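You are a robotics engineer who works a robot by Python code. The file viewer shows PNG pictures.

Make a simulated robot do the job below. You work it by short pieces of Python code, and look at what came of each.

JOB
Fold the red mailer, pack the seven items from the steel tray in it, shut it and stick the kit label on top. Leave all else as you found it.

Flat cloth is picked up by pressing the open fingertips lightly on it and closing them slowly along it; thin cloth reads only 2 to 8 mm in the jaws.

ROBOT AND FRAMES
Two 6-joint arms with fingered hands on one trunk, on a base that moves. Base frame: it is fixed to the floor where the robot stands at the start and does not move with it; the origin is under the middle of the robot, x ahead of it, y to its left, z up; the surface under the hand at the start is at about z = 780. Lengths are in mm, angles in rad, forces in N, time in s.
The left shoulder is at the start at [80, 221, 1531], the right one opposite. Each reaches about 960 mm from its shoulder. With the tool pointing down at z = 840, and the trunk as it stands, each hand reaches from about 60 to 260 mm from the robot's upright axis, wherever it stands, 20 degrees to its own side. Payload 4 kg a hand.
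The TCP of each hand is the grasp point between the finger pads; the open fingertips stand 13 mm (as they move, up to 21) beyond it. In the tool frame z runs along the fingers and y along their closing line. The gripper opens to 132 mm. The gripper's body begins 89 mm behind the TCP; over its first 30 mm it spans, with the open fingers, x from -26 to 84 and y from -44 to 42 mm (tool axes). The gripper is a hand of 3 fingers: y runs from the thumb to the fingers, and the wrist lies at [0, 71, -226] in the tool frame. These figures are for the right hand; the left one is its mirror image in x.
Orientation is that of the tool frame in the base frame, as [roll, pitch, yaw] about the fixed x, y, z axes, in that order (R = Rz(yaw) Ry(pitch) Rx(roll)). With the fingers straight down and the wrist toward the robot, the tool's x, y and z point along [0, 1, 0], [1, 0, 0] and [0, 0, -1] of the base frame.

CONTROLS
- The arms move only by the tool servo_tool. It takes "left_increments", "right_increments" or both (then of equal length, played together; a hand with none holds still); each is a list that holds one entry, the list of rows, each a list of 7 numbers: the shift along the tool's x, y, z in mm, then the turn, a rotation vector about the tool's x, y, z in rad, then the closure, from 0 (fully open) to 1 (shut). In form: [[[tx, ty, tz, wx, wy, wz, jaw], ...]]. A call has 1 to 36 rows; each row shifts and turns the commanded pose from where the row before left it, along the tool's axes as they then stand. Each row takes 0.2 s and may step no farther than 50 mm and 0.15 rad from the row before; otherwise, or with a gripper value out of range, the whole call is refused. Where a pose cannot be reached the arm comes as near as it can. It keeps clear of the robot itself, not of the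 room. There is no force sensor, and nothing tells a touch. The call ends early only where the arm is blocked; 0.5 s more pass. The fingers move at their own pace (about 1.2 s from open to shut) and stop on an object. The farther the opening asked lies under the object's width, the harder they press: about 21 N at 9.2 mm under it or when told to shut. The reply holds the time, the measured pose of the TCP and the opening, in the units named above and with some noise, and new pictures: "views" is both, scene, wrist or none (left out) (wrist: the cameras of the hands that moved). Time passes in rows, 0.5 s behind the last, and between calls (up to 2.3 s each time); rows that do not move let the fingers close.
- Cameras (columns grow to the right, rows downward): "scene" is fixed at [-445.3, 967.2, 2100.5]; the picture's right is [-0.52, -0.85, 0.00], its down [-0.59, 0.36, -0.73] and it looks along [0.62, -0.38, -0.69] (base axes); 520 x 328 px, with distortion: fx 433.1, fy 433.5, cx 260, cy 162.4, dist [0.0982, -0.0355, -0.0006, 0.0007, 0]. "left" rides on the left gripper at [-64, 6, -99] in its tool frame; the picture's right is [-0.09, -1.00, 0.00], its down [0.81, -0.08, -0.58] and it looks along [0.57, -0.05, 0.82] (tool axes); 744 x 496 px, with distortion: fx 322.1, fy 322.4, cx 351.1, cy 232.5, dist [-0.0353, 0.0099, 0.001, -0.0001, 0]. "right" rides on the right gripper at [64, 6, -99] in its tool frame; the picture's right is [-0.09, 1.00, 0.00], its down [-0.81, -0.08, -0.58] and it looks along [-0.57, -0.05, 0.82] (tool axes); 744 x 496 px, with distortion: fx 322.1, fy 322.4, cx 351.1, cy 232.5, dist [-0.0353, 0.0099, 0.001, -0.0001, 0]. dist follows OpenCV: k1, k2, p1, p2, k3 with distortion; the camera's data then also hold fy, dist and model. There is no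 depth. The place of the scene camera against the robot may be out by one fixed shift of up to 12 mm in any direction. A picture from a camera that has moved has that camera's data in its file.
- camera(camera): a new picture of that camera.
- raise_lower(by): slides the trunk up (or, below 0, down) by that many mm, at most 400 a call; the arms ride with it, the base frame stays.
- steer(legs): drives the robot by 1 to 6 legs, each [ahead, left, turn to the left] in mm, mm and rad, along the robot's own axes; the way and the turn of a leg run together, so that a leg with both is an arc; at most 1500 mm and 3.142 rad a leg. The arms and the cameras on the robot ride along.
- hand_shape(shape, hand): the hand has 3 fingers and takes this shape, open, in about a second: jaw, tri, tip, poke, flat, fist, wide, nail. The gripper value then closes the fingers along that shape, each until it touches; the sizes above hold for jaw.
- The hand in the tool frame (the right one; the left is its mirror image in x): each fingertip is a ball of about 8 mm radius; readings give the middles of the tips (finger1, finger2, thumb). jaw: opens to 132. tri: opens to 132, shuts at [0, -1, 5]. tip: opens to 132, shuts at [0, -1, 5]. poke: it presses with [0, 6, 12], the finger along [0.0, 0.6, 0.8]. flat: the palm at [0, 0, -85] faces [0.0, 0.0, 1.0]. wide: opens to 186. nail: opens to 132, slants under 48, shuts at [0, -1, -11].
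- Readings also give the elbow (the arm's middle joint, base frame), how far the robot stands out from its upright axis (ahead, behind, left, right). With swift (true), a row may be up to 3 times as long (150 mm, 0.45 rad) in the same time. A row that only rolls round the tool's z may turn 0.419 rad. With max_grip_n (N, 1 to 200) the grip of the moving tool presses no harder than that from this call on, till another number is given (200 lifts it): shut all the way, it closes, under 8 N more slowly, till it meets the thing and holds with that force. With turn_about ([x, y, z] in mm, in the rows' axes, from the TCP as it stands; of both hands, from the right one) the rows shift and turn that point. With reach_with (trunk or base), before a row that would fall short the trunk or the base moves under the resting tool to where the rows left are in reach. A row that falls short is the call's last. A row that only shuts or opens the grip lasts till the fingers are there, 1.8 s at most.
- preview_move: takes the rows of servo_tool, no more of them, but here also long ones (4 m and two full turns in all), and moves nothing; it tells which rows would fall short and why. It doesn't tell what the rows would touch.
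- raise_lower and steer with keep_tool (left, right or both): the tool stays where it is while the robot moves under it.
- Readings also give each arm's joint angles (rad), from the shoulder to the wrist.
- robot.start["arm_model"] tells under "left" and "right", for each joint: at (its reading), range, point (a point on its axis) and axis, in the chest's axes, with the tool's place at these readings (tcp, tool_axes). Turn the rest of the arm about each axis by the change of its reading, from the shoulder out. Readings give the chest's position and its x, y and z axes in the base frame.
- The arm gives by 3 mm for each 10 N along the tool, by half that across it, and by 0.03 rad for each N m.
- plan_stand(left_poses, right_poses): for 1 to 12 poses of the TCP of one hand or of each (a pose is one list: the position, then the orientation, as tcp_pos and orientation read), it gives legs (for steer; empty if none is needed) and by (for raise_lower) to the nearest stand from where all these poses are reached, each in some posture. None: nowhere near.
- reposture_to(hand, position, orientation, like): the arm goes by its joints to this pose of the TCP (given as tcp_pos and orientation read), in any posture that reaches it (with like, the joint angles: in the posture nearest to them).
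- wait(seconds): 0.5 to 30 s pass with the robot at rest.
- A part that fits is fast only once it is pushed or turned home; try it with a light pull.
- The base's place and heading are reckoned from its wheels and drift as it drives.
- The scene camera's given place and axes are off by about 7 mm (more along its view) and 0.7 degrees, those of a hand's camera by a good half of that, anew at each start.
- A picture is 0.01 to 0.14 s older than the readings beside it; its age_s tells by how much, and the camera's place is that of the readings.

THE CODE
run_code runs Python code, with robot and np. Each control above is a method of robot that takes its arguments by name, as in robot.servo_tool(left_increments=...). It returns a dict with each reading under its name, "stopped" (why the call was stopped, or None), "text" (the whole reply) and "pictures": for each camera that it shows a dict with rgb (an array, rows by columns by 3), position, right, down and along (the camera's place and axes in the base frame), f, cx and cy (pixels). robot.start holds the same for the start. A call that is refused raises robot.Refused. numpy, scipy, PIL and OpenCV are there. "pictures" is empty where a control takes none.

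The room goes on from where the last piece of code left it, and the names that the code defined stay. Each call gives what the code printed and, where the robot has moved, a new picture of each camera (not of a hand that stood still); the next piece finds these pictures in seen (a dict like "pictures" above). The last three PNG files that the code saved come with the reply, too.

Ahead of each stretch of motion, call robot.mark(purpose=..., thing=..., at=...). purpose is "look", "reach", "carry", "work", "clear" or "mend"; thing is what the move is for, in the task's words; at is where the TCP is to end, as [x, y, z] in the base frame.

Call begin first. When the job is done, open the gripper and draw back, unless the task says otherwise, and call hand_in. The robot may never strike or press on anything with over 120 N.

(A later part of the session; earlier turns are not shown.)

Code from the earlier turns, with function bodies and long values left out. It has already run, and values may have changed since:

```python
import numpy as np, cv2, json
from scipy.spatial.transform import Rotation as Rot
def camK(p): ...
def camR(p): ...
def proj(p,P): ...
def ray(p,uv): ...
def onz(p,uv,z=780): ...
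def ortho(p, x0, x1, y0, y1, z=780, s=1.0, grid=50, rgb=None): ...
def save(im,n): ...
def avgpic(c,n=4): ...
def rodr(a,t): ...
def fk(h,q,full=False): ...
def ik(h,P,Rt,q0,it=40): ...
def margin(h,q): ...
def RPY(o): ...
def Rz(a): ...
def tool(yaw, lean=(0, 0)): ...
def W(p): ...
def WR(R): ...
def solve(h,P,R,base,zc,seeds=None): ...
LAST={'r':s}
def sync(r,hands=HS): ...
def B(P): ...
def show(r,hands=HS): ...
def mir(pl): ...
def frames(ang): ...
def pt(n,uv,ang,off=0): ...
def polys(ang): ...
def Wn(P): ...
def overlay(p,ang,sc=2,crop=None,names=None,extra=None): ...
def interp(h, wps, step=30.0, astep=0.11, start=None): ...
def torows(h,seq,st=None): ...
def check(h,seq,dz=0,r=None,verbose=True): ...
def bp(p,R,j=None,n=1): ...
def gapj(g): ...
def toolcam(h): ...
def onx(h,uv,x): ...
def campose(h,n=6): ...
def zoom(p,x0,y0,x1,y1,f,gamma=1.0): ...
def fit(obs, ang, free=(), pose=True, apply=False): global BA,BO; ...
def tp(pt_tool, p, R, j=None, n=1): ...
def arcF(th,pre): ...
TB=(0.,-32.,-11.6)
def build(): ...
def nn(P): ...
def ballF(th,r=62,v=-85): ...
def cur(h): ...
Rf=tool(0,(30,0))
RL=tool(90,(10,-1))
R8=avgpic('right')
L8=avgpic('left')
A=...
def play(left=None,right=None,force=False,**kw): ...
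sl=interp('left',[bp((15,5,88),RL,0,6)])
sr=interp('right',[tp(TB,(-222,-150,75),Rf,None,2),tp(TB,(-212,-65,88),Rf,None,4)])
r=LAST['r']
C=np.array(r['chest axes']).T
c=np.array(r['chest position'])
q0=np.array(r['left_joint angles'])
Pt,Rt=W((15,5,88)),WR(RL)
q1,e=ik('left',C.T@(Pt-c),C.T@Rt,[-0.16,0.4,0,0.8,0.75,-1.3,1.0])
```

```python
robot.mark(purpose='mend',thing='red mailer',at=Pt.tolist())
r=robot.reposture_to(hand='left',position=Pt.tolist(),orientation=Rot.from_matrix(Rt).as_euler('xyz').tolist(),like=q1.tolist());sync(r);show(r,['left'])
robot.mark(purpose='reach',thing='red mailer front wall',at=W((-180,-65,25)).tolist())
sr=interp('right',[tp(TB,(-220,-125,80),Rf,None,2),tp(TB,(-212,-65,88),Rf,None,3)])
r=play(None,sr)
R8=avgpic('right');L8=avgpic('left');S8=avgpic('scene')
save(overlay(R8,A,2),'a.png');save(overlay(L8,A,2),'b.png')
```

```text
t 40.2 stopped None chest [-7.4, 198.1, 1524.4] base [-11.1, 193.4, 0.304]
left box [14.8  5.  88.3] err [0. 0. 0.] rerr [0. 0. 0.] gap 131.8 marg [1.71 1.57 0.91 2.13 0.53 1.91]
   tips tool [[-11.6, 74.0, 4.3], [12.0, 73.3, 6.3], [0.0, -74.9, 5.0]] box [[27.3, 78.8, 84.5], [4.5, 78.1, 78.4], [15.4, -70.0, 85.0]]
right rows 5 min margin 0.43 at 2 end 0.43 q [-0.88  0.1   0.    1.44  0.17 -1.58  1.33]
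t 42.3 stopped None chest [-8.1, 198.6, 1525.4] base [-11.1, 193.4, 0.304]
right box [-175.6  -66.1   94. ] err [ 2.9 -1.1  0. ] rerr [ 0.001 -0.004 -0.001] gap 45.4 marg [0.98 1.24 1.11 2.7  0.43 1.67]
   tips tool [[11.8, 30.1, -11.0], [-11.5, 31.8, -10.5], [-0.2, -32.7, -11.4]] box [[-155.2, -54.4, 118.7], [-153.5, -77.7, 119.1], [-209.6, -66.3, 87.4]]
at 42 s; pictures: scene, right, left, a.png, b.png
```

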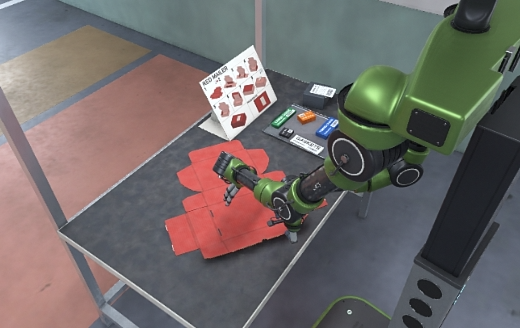

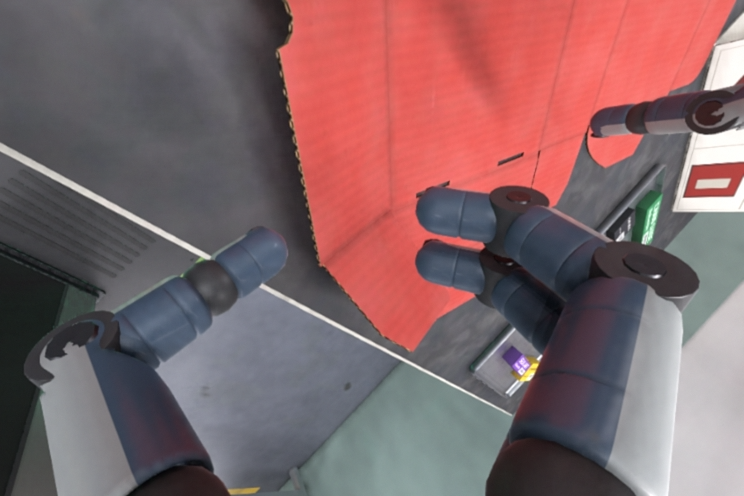

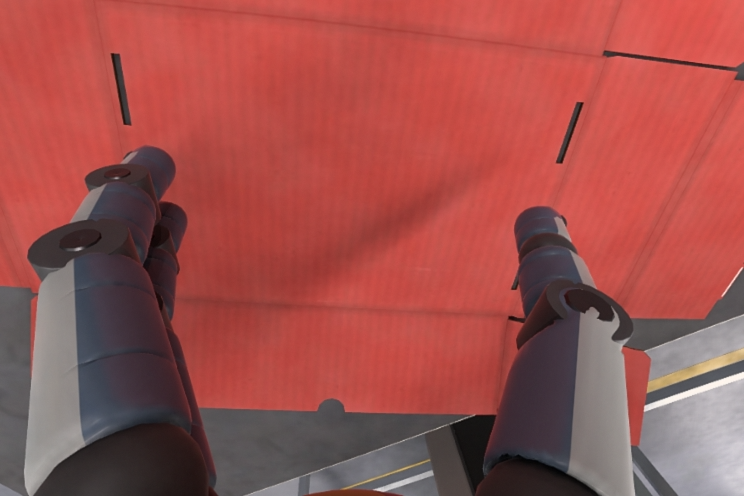

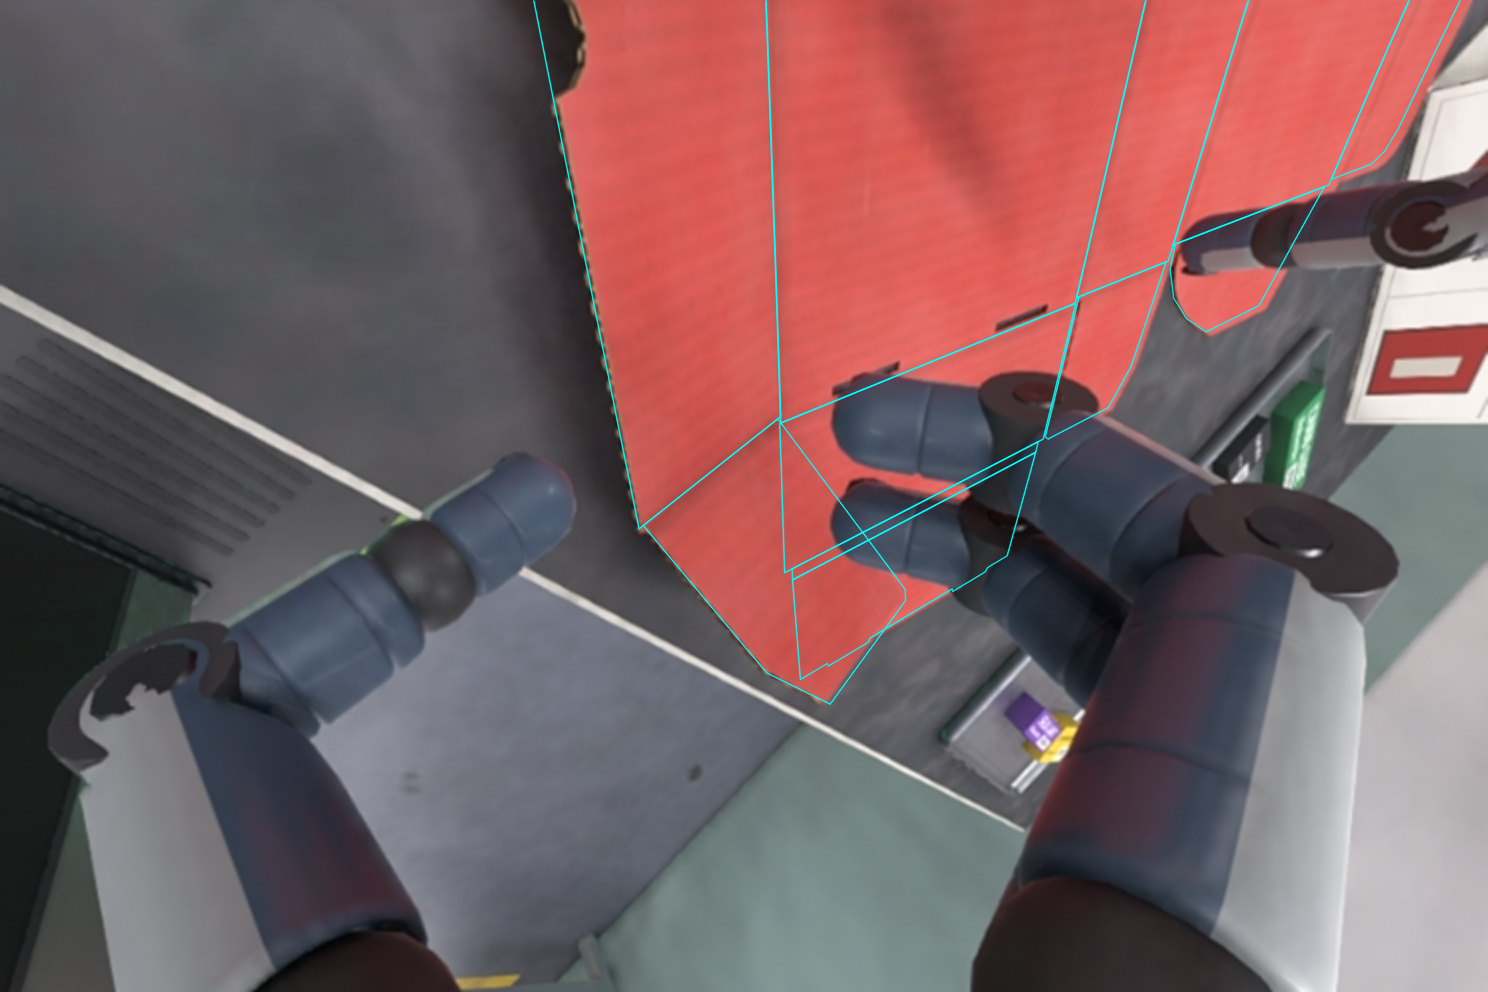

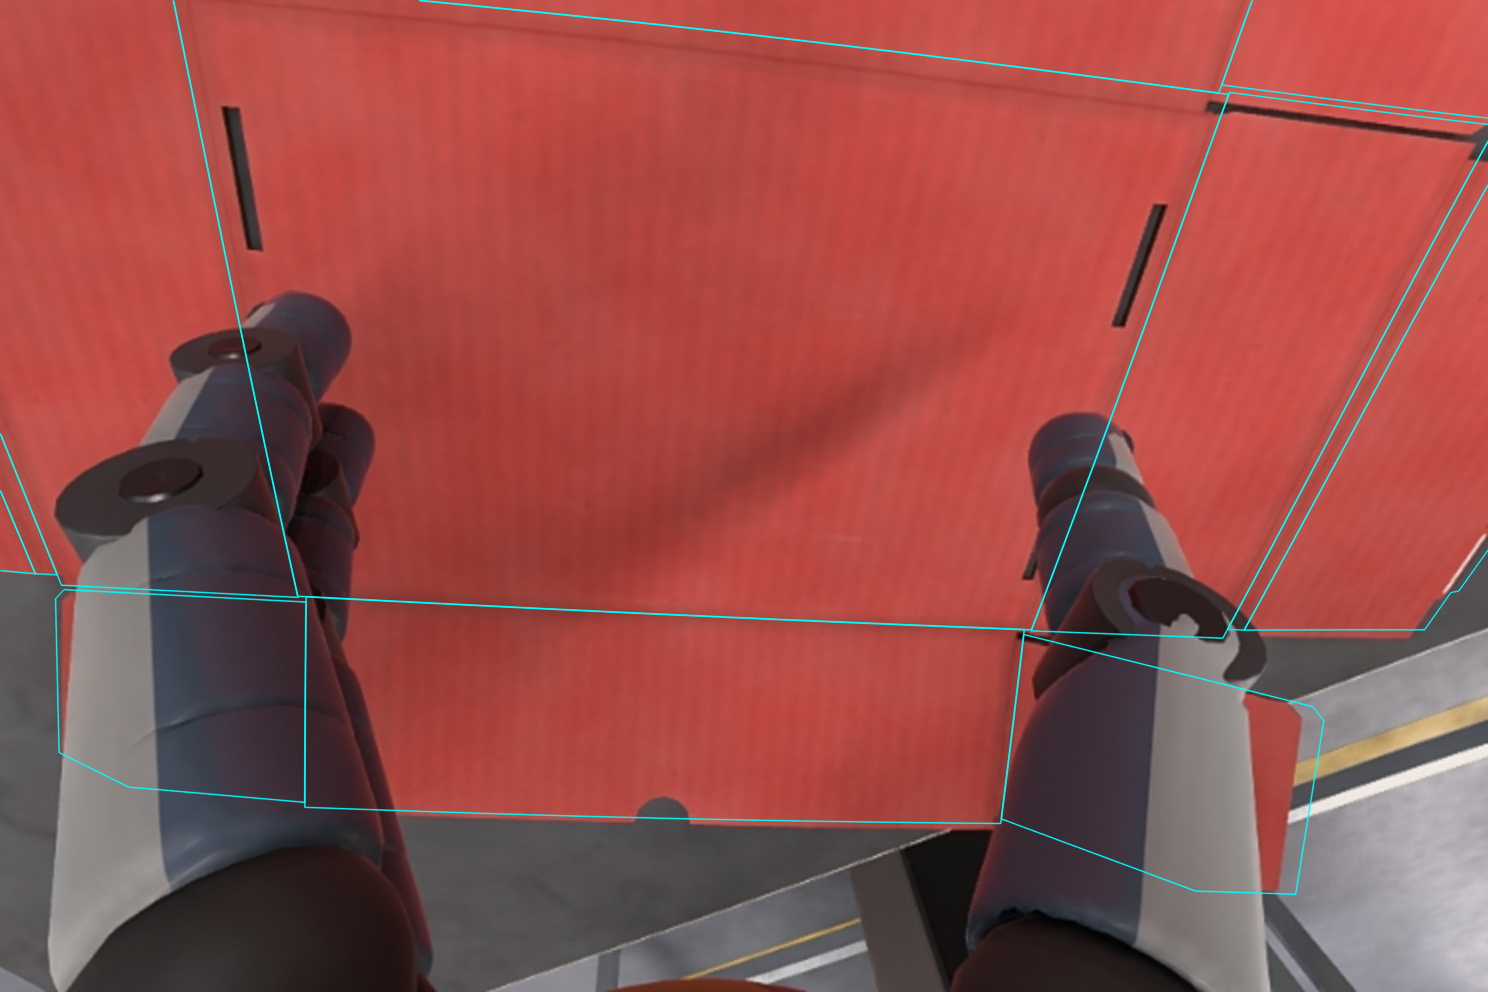

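```python
robot.mark(purpose='reach',thing='red mailer front wall',at=W((-176,-66,28)).tolist())
r=robot.raise_lower(by=-66);sync(r);show(r)
robot.mark(purpose='work',thing='red mailer front wall',at=W(ballF(88,v=-70)+[33,0,6]).tolist())
sl=interp('left',[bp((15,5,5.5),RL,0,3)])
sr=interp('right',[tp(TB,(-185,-68,15),Rf,None,2),tp(TB,ballF(23,v=-70)+[-1,0,1.5],Rf,None,3),tp(TB,ballF(34,v=-70)+[0,0,1.5],Rf),tp(TB,ballF(46,v=-70)+[0,0,1.5],Rf)])
r=play(sl,sr)
R9=avgpic('right',2);save(overlay(R9,{'front':46,'earFR':46},2),'a.png')
```

```text
t 43.9 stopped None chest [-7.6, 198.7, 1458.9] base [-11.1, 193.4, 0.304]
left box [13.5  4.6 22.9] err [0. 0. 0.] rerr [0. 0. 0.] gap 131.8 marg [1.71 1.57 0.91 2.13 0.52 1.9 ]
   tips tool [[-11.6, 74.0, 4.3], [12.0, 73.3, 6.3], [0.0, -74.9, 5.0]] box [[26.0, 78.4, 19.1], [3.1, 77.7, 13.0], [14.0, -70.4, 19.6]]
right box [-175.8  -66.7   28.9] err [0. 0. 0.] rerr [0. 0. 0.] gap 45.4 marg [0.98 1.24 1.11 2.7  0.43 1.67]
   tips tool [[11.8, 30.1, -11.0], [-11.5, 31.8, -10.5], [-0.2, -32.7, -11.4]] box [[-155.4, -55.0, 53.6], [-153.7, -78.3, 54.0], [-209.8, -66.9, 22.3]]
left rows 3 min margin 0.55 at 0 end 0.59 q [-0.16  0.47  0.    0.81  0.74 -1.42  1.04]
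right rows 7 min margin 0.37 at 6 end 0.37 q [-0.72  0.14  0.    1.44  0.16 -1.64  1.18]
t 45.9 stopped None chest [-11.7, 197.0, 1459.4] base [-11.1, 193.4, 0.304]
left box [17.2  3.3 14.5] err [ 2.2 -1.7  9. ] rerr [0.031 0.002 0.008] gap 130.8 marg [1.69 1.59 0.85 2.15 0.58 1.9 ]
   tips tool [[-11.6, 74.0, 4.3], [12.5, 76.1, 3.9], [0.0, -75.4, 3.6]] box [[28.9, 77.4, 13.2], [5.0, 79.4, 9.6], [18.3, -72.0, 9.9]]
right box [-111.5  -70.6   44.8] err [-2.1 -0.6 -0.7] rerr [-0.003 -0.002 -0.002] gap 46.9 marg [1.14 1.29 1.13 2.7  0.37 1.81]
   tips tool [[11.8, 30.1, -11.0], [-11.5, 31.8, -10.5], [-0.4, -34.0, -11.8]] box [[-90.9, -58.8, 69.4], [-89.2, -82.1, 69.9], [-146.8, -71.0, 37.9]]
at 46 s; pictures: scene, right, left, a.png
```

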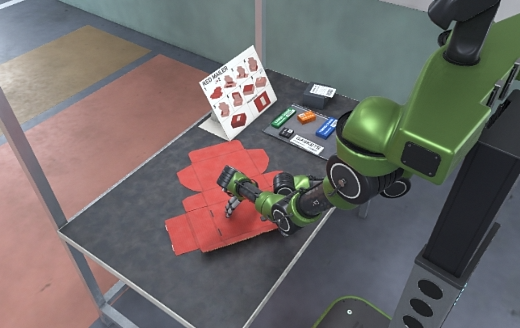

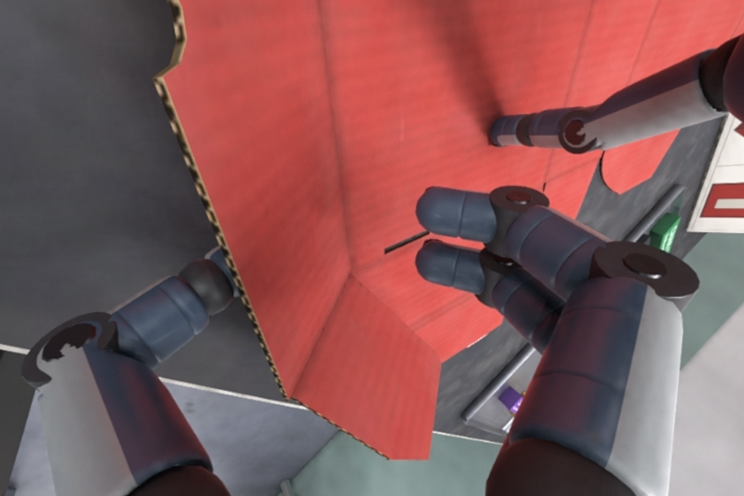

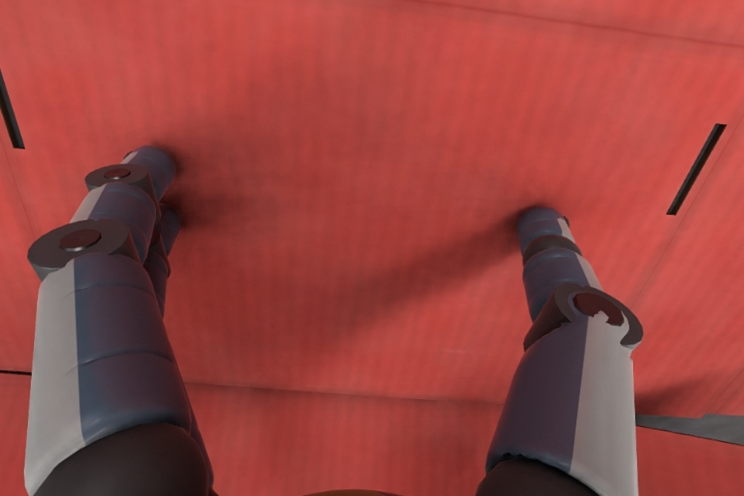

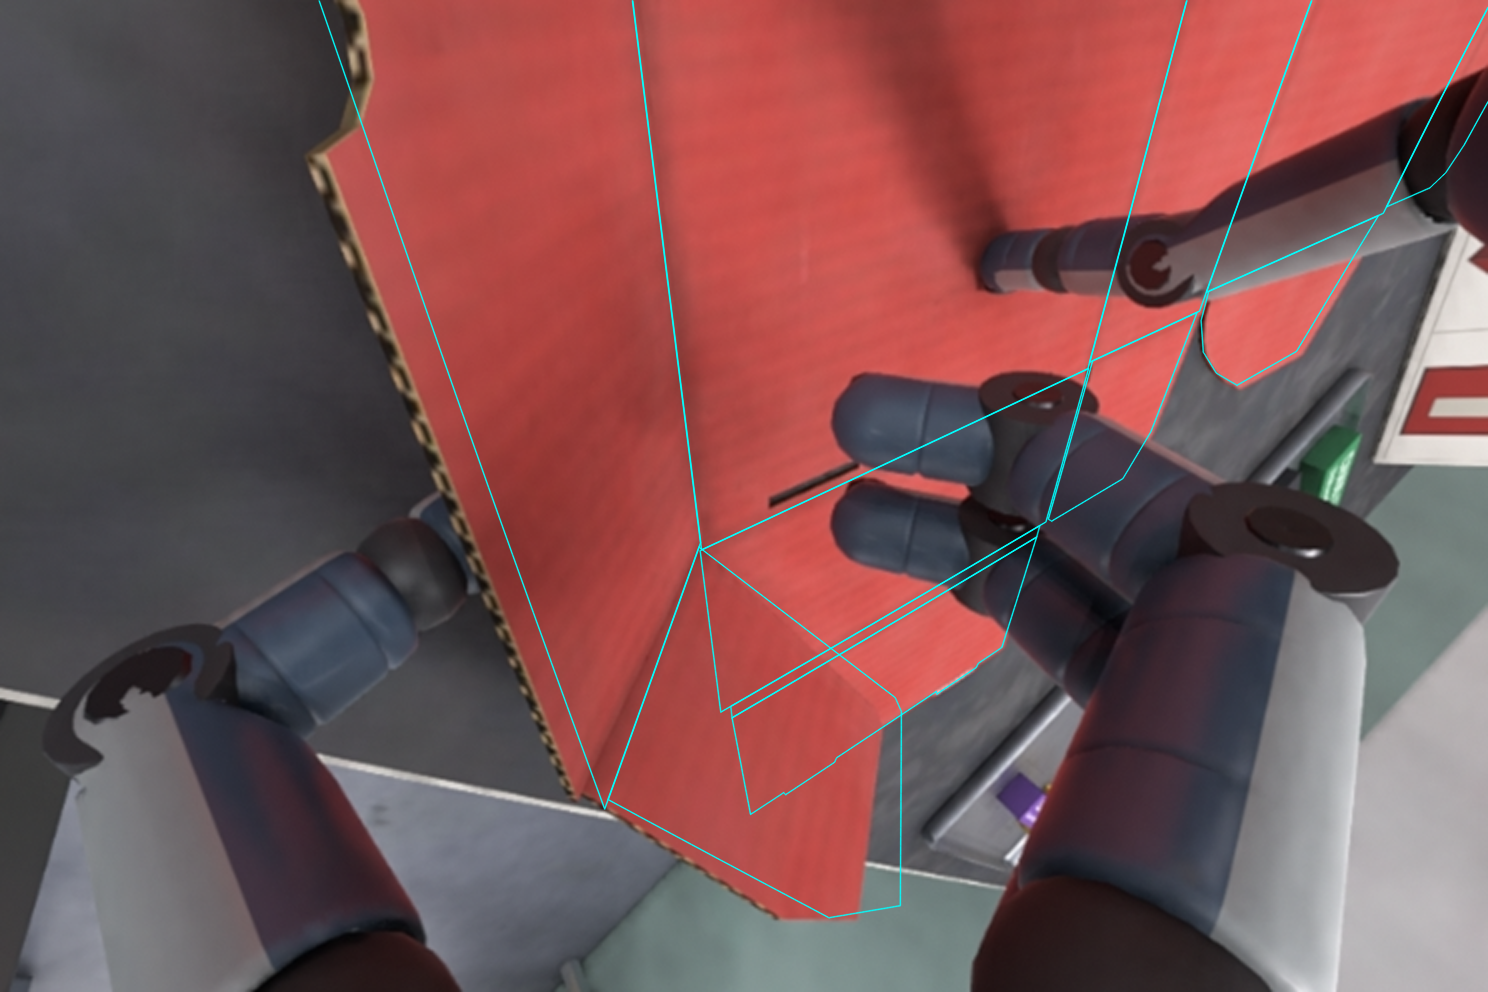

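```python
r=play(None,interp('right',[tp(TB,ballF(a,v=-70)+[0,0,1.5],Rf) for a in(58,70,81,89,93)]))
R9=avgpic('right',2);L9=avgpic('left',2)
r=play(None,interp('right',[tp(TB,ballF(a,v=-70)+[0,0,1.5],Rf) for a in(82,70,58,48)]))
R10=avgpic('right',2)
save(overlay(R9,{'front':90,'earFR':46},2),'a.png');save(overlay(R10,{'front':65,'earFR':46},2),'b.png')
```

```text
right rows 5 min margin 0.30 at 4 end 0.30 q [-0.63  0.19  0.    1.43  0.16 -1.71  1.09]
t 47.6 stopped None chest [-11.7, 197.3, 1459.4] base [-11.1, 193.4, 0.304]
right box [-68.  -69.9  69.2] err [-2.3  0.1 -0.7] rerr [-0.002  0.     0.   ] gap 44.7 marg [1.23 1.33 1.11 2.71 0.29 1.89]
   tips tool [[11.8, 30.1, -11.0], [-11.5, 31.8, -10.5], [0.9, -31.2, -12.2]] box [[-47.4, -58.0, 93.8], [-45.7, -81.3, 94.2], [-101.1, -69.0, 64.2]]
right rows 4 min margin 0.30 at 0 end 0.36 q [-0.71  0.14  0.    1.43  0.16 -1.64  1.17]
t 49.7 stopped None chest [-11.5, 197.4, 1459.4] base [-11.1, 193.4, 0.304]
right box [-108.4  -70.5   46.7] err [-0.4 -0.5 -0.5] rerr [-0.002  0.     0.   ] gap 45.4 marg [1.14 1.29 1.12 2.7  0.36 1.82]
   tips tool [[11.8, 30.1, -11.0], [-11.5, 31.8, -10.5], [-0.4, -32.2, -11.8]] box [[-87.9, -58.6, 71.3], [-86.1, -81.9, 71.7], [-142.2, -70.9, 40.8]]
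at 50 s; pictures: scene, a.png, b.png
```

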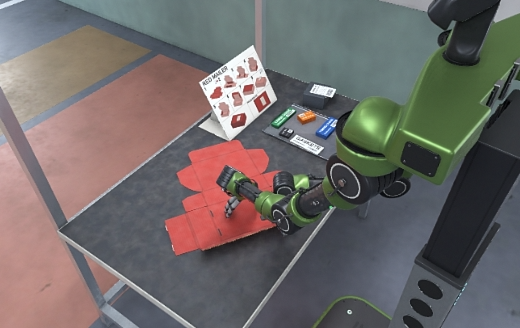

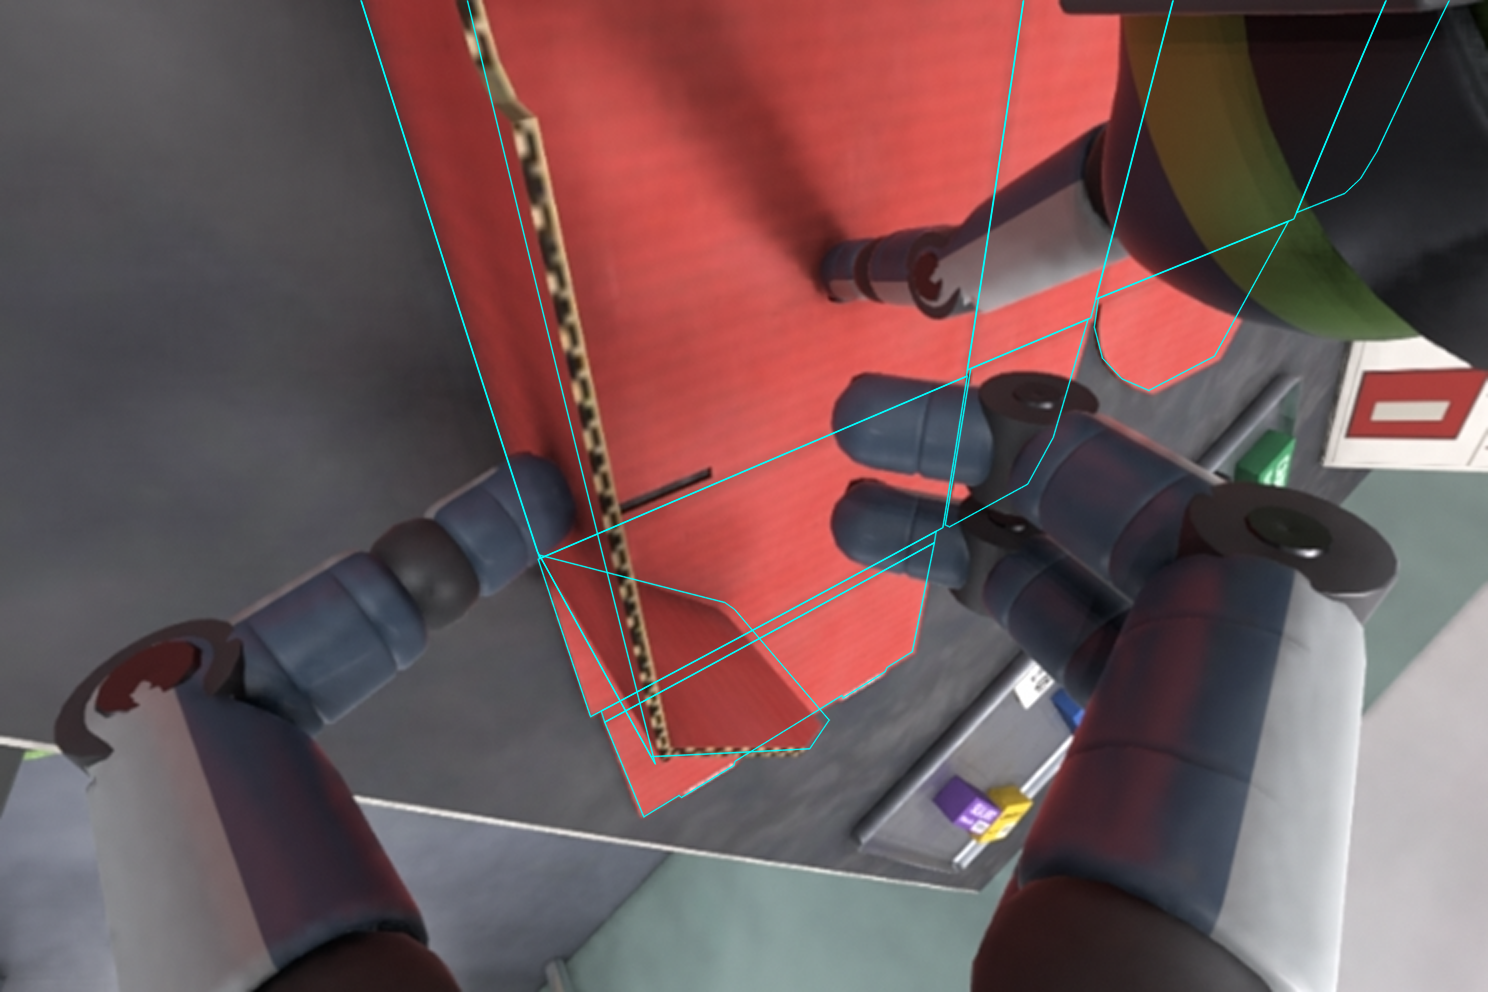

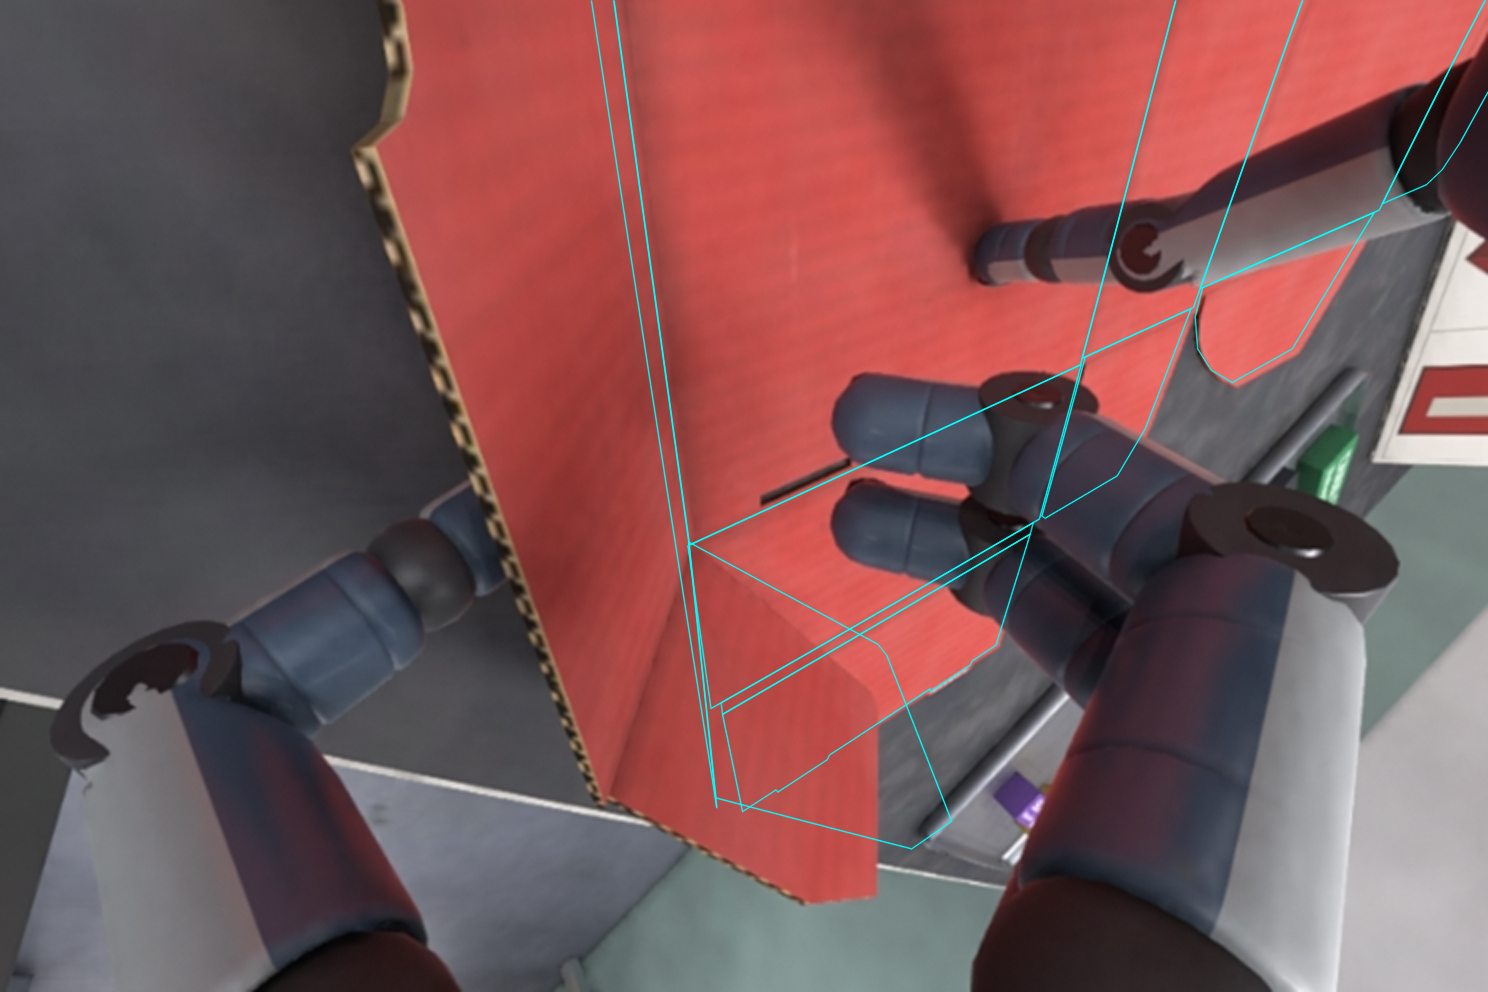

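```python
save(zoom(R10,150,40,480,470,3),'a.png')
A9=fit([(R9,'front',(-174.5,-136.5),(333,378)),(R9,'front',(-174.5,-12),(264,60)),(R9,'earFR',(-169,-200.5),(402,377)),(R9,'earFR',(-156.5,-225),(412,361))],{'front':90,'earFR':46},free=('front','earFR'),pose=False)
A10=fit([(R10,'front',(-174.5,-136.5),(299,401)),(R10,'front',(-174.5,-12),(182,75)),(R10,'earFR',(-169,-200.5),(403,452)),(R10,'earFR',(-156.5,-225),(438,447))],{'front':50,'earFR':46},free=('front','earFR'),pose=False)
A8=fit([(R8,'front',(-174.5,-136.5),(319,265)),(R8,'front',(-174.5,-12),(279,50)),(R8,'earFR',(-169,-200.5),(383,337)),(R8,'earFR',(-156.5,-225),(413,351))],{'front':20,'earFR':46},free=('front','earFR'),pose=False)
def facedist(P,n,A):
    R,t=frames(A)[n];return R[:,2]@(np.array(P)-t)
Pc,Rc,_=campose('right',1);print(facedist(B(Pc+Rc@np.array([0,-29.5,-12])),'front',A10))
```

```text
BO [523.6 423.5 780. ] BA -0.1490 {'front': np.float64(92.4), 'earFR': np.float64(42.2)} res [ 1.  -0.7 -1.9 -7.9  0.6 -2.9 -2.4  0.4]
BO [523.6 423.5 780. ] BA -0.1490 {'front': np.float64(49.1), 'earFR': np.float64(40.8)} res [  3.5   2.   -1.  -18.3   3.3   2.1  -0.7   0.1]
BO [523.6 423.5 780. ] BA -0.1490 {'front': np.float64(21.4), 'earFR': np.float64(41.1)} res [ 2.1 -0.  -0.8 -4.1 -0.  -0.4  0.   0.5]
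-9.551498232854607
at 50 s; pictures: a.png
```

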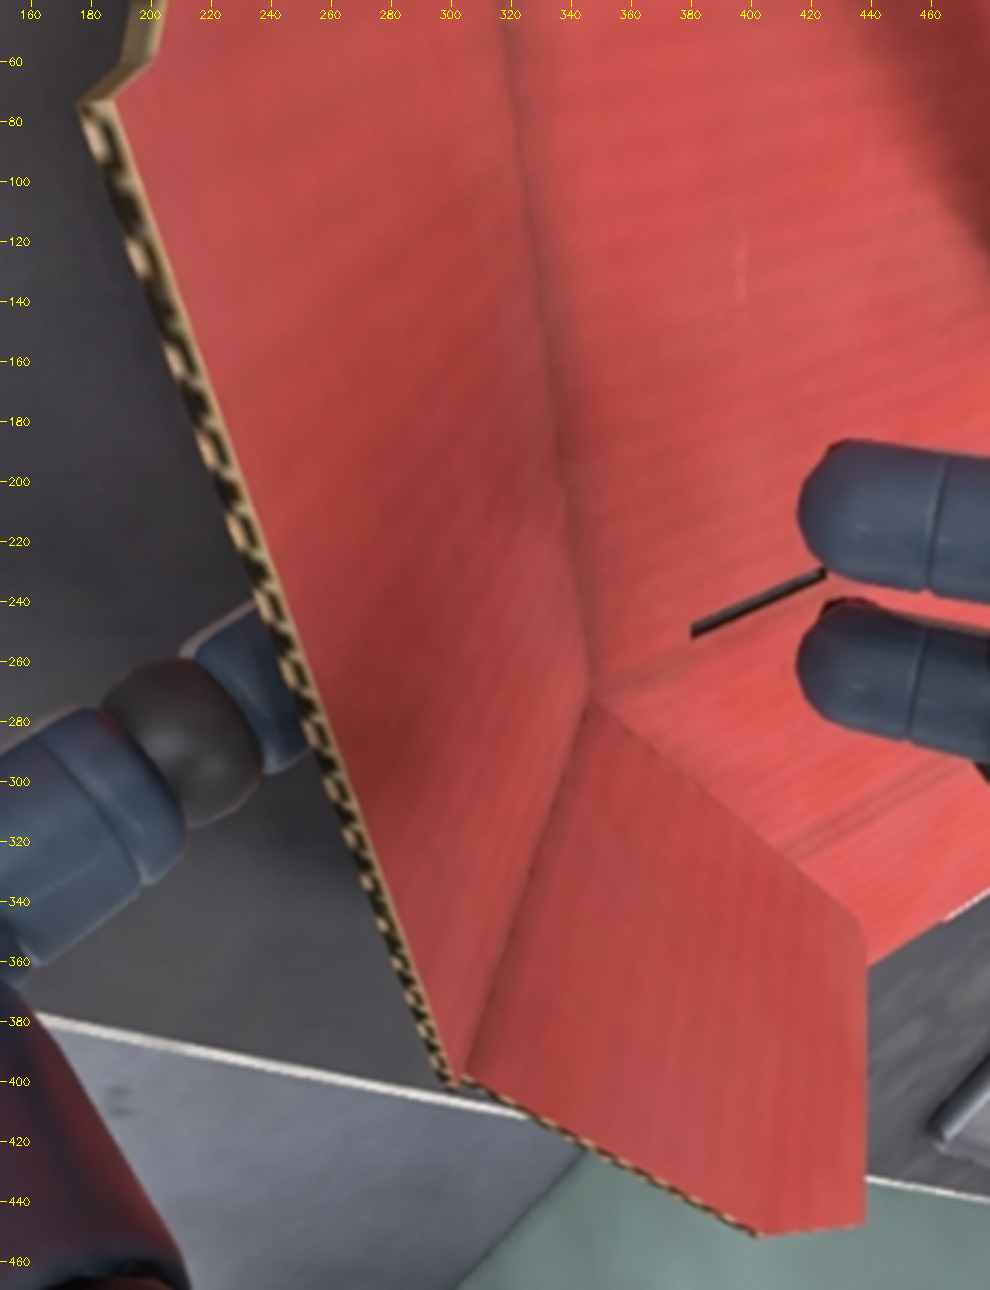

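```python
TW=47.
def wf(w,v,n,th=None):
    t=np.radians(TW if th is None else th);return np.array([-93-w*np.cos(t)+n*np.sin(t),v,1+w*np.sin(t)+n*np.cos(t)])
F1=(11.8,30.1,-11.)
Rw=tool(0,(41,0))
def earpt(e,r=50.,c=10.):
    t=np.radians(e);return -136.5-r*np.cos(t)-c*np.sin(t), r*np.sin(t)-c*np.cos(t)
robot.mark(purpose='reach',thing='red mailer front right ear',at=W(wf(55,-208,-8)).tolist())
r=play(None,interp('right',[tp(F1,wf(88,-90,44),tool(0,(36,0)),None,2),tp(F1,wf(102,-140,36),Rw,None,2),tp(F1,wf(100,-192,25),Rw,None,2)]))
R11=avgpic('right',2)
robot.mark(purpose='work',thing='red mailer front right ear',at=W(wf(52,-113,6)).tolist())
r=play(None,interp('right',[tp(F1,wf(78,-200,20),Rw),tp(F1,wf(63,-196,21),Rw)]+[tp(F1,wf(61,*earpt(e)),Rw) for e in(48,65,82,100,118,133,145)]))
R12=avgpic('right',2)
save(overlay(R11,{'front':42,'earFR':41},2),'a.png');save(overlay(R12,{'front':42,'earFR':140},2),'b.png')
```

```text
right rows 6 min margin 0.34 at 1 end 0.42 q [-0.83 -0.28  0.    1.87 -0.01 -1.59  1.29]
t 51.6 stopped None chest [-11.7, 196.9, 1459.4] base [-11.1, 193.4, 0.304]
right box [-159.6 -205.2   61.9] err [-1.2 -1.4 -1.2] rerr [ 0.001  0.001 -0.001] gap 45.4 marg [1.02 0.86 0.68 2.85 0.42 1.7 ]
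   tips tool [[11.8, 30.1, -11.0], [-11.5, 31.8, -10.5], [-0.4, -32.2, -11.8]] box [[-144.1, -193.4, 89.9], [-142.5, -216.7, 90.7], [-191.7, -205.5, 49.7]]
right rows 9 min margin 0.43 at 5 end 0.46 q [-0.81 -0.02  0.    1.56 -0.01 -1.55  1.26]
t 53.9 stopped None chest [-11.7, 197.5, 1459.4] base [-11.1, 193.4, 0.304]
right box [-124.8 -113.    40.7] err [-1.7  0.1 -2. ] rerr [ 0.     0.001 -0.003] gap 45.8 marg [1.04 1.13 0.99 2.85 0.46 1.72]
   tips tool [[12.4, 30.8, -10.9], [-11.5, 31.8, -10.5], [-0.4, -32.2, -11.8]] box [[-108.7, -100.6, 69.1], [-107.7, -124.5, 69.5], [-156.9, -113.3, 28.5]]
at 54 s; pictures: scene, right, a.png, b.png
```

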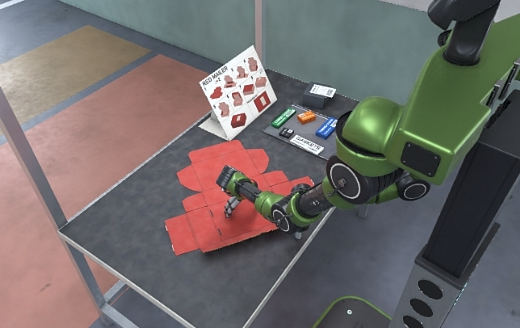

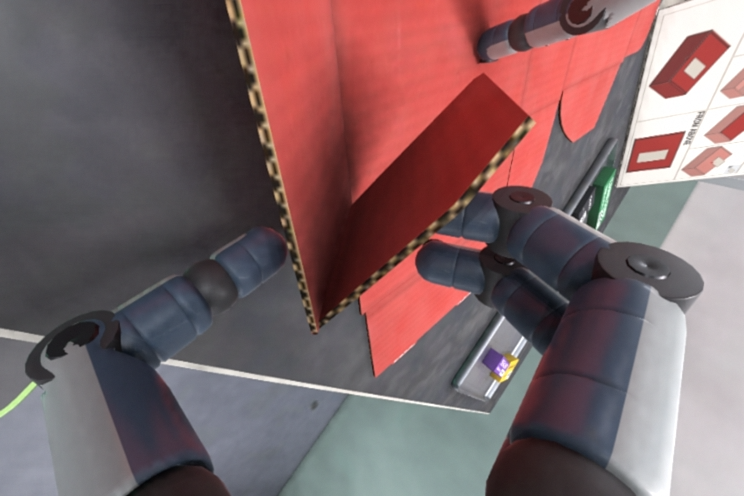

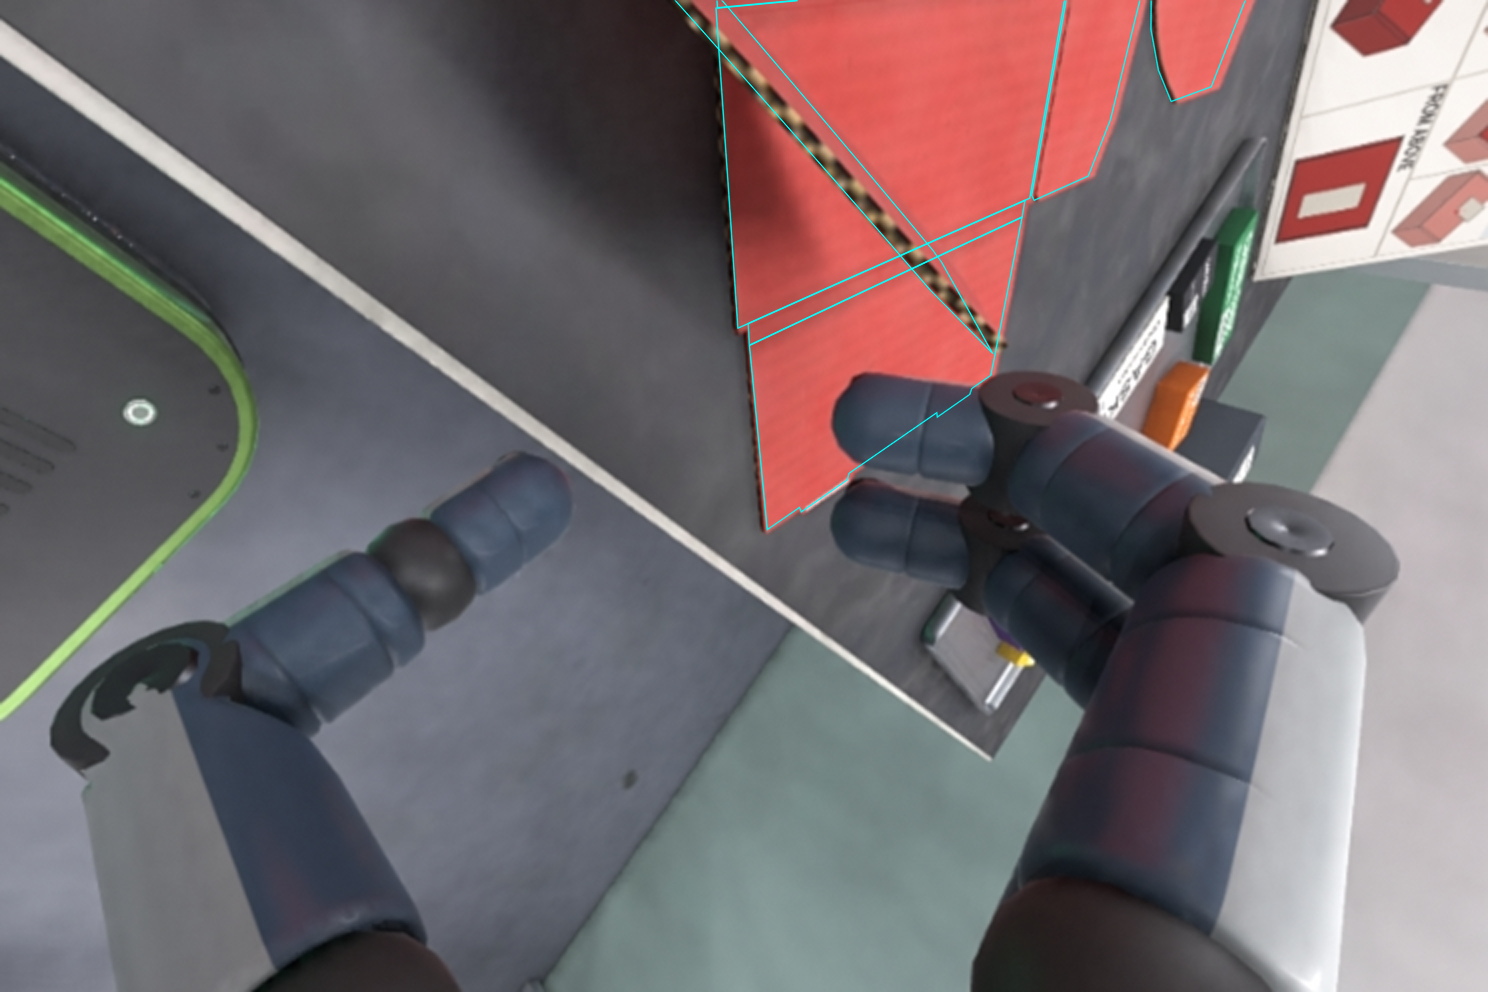

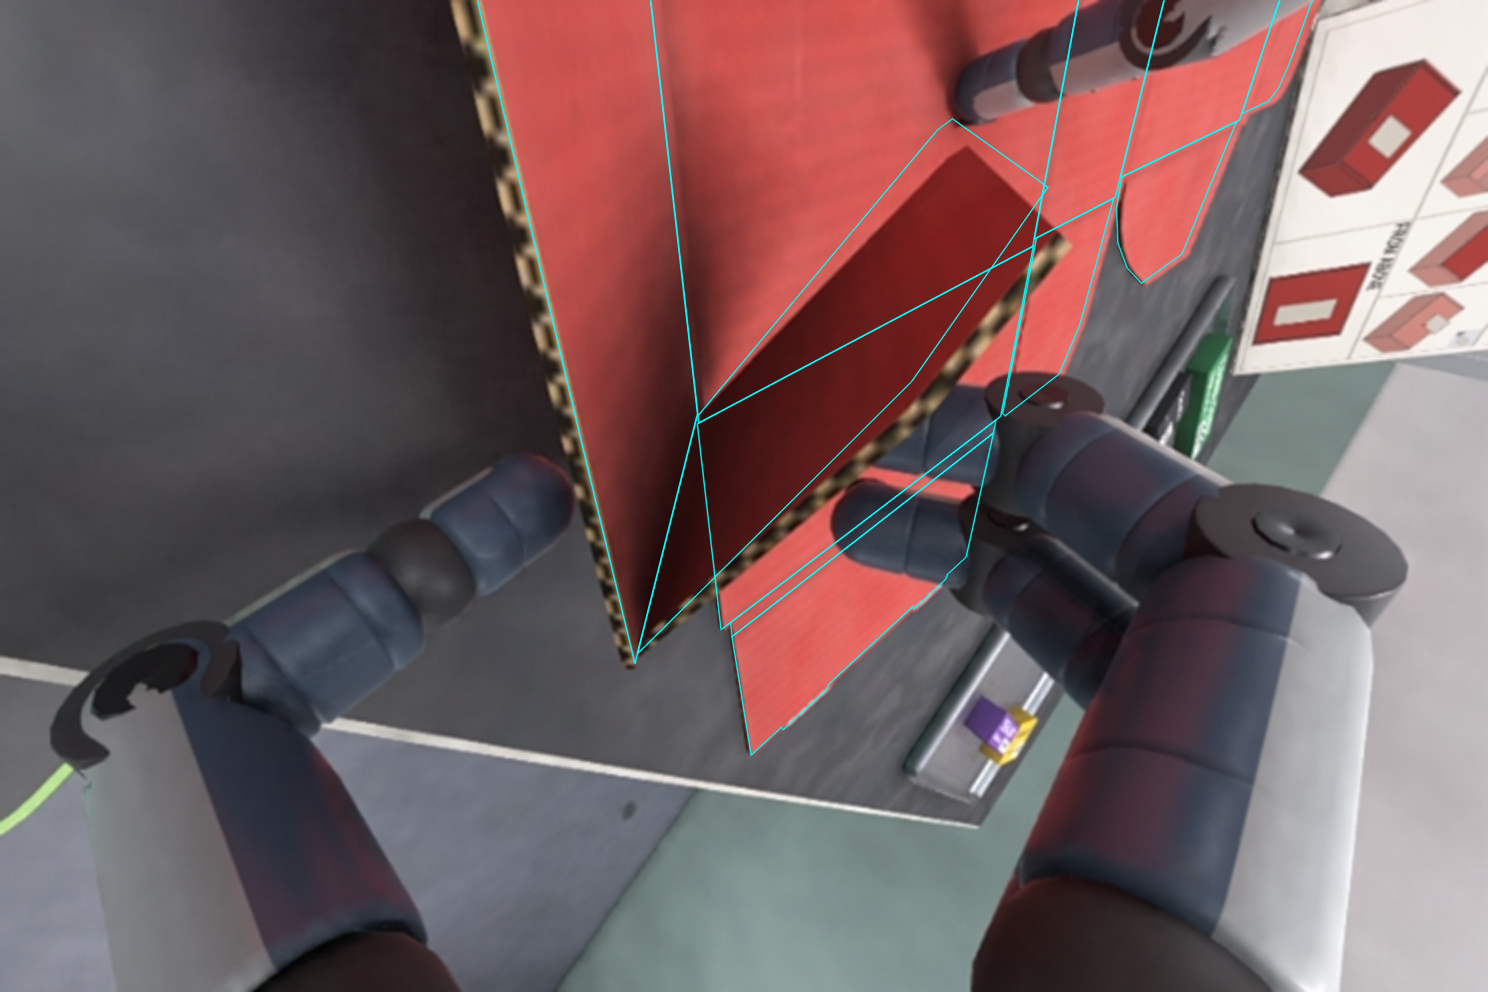

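```python
r=play(None,interp('right',[tp(F1,wf(61,*earpt(e)),Rw) for e in(153,158)]))
R12=avgpic('right',2)
r=play(None,interp('right',[tp(F1,wf(61,*earpt(e)),Rw) for e in(140,120,100,80,66)]))
R13=avgpic('right',2)
save(overlay(R12,{'front':41,'earFR':147},2),'a.png');save(overlay(R13,{'front':43,'earFR':75},2),'b.png')
```

```text
right rows 2 min margin 0.47 at 0 end 0.48 q [-0.83 -0.    0.    1.53 -0.01 -1.53  1.29]
t 54.9 stopped None chest [-11.7, 197.2, 1459.4] base [-11.1, 193.4, 0.304]
right box [-131.2 -105.    35.6] err [-1.5  0.7 -1.1] rerr [ 0.001  0.001 -0.001] gap 46.1 marg [1.02 1.14 1.03 2.85 0.48 1.7 ]
   tips tool [[12.6, 31.9, -9.8], [-11.5, 31.8, -10.5], [-0.4, -32.2, -11.8]] box [[-113.5, -92.5, 63.9], [-114.0, -116.6, 64.4], [-163.2, -105.4, 23.4]]
right rows 5 min margin 0.43 at 2 end 0.45 q [-0.74 -0.18  0.    1.73 -0.01 -1.55  1.19]
t 56.6 stopped None chest [-11.6, 197.3, 1459.4] base [-11.1, 193.4, 0.304]
right box [-118.6 -178.6   45.5] err [ 1.1 -0.8 -0.4] rerr [ 0.001  0.001 -0.001] gap 45.7 marg [1.12 0.97 0.82 2.85 0.45 1.8 ]
   tips tool [[12.0, 30.7, -9.4], [-11.5, 31.8, -10.5], [-0.4, -32.2, -11.8]] box [[-101.6, -166.6, 72.7], [-101.5, -190.1, 74.3], [-150.7, -178.9, 33.3]]
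at 57 s; pictures: scene, right, a.png, b.png
```

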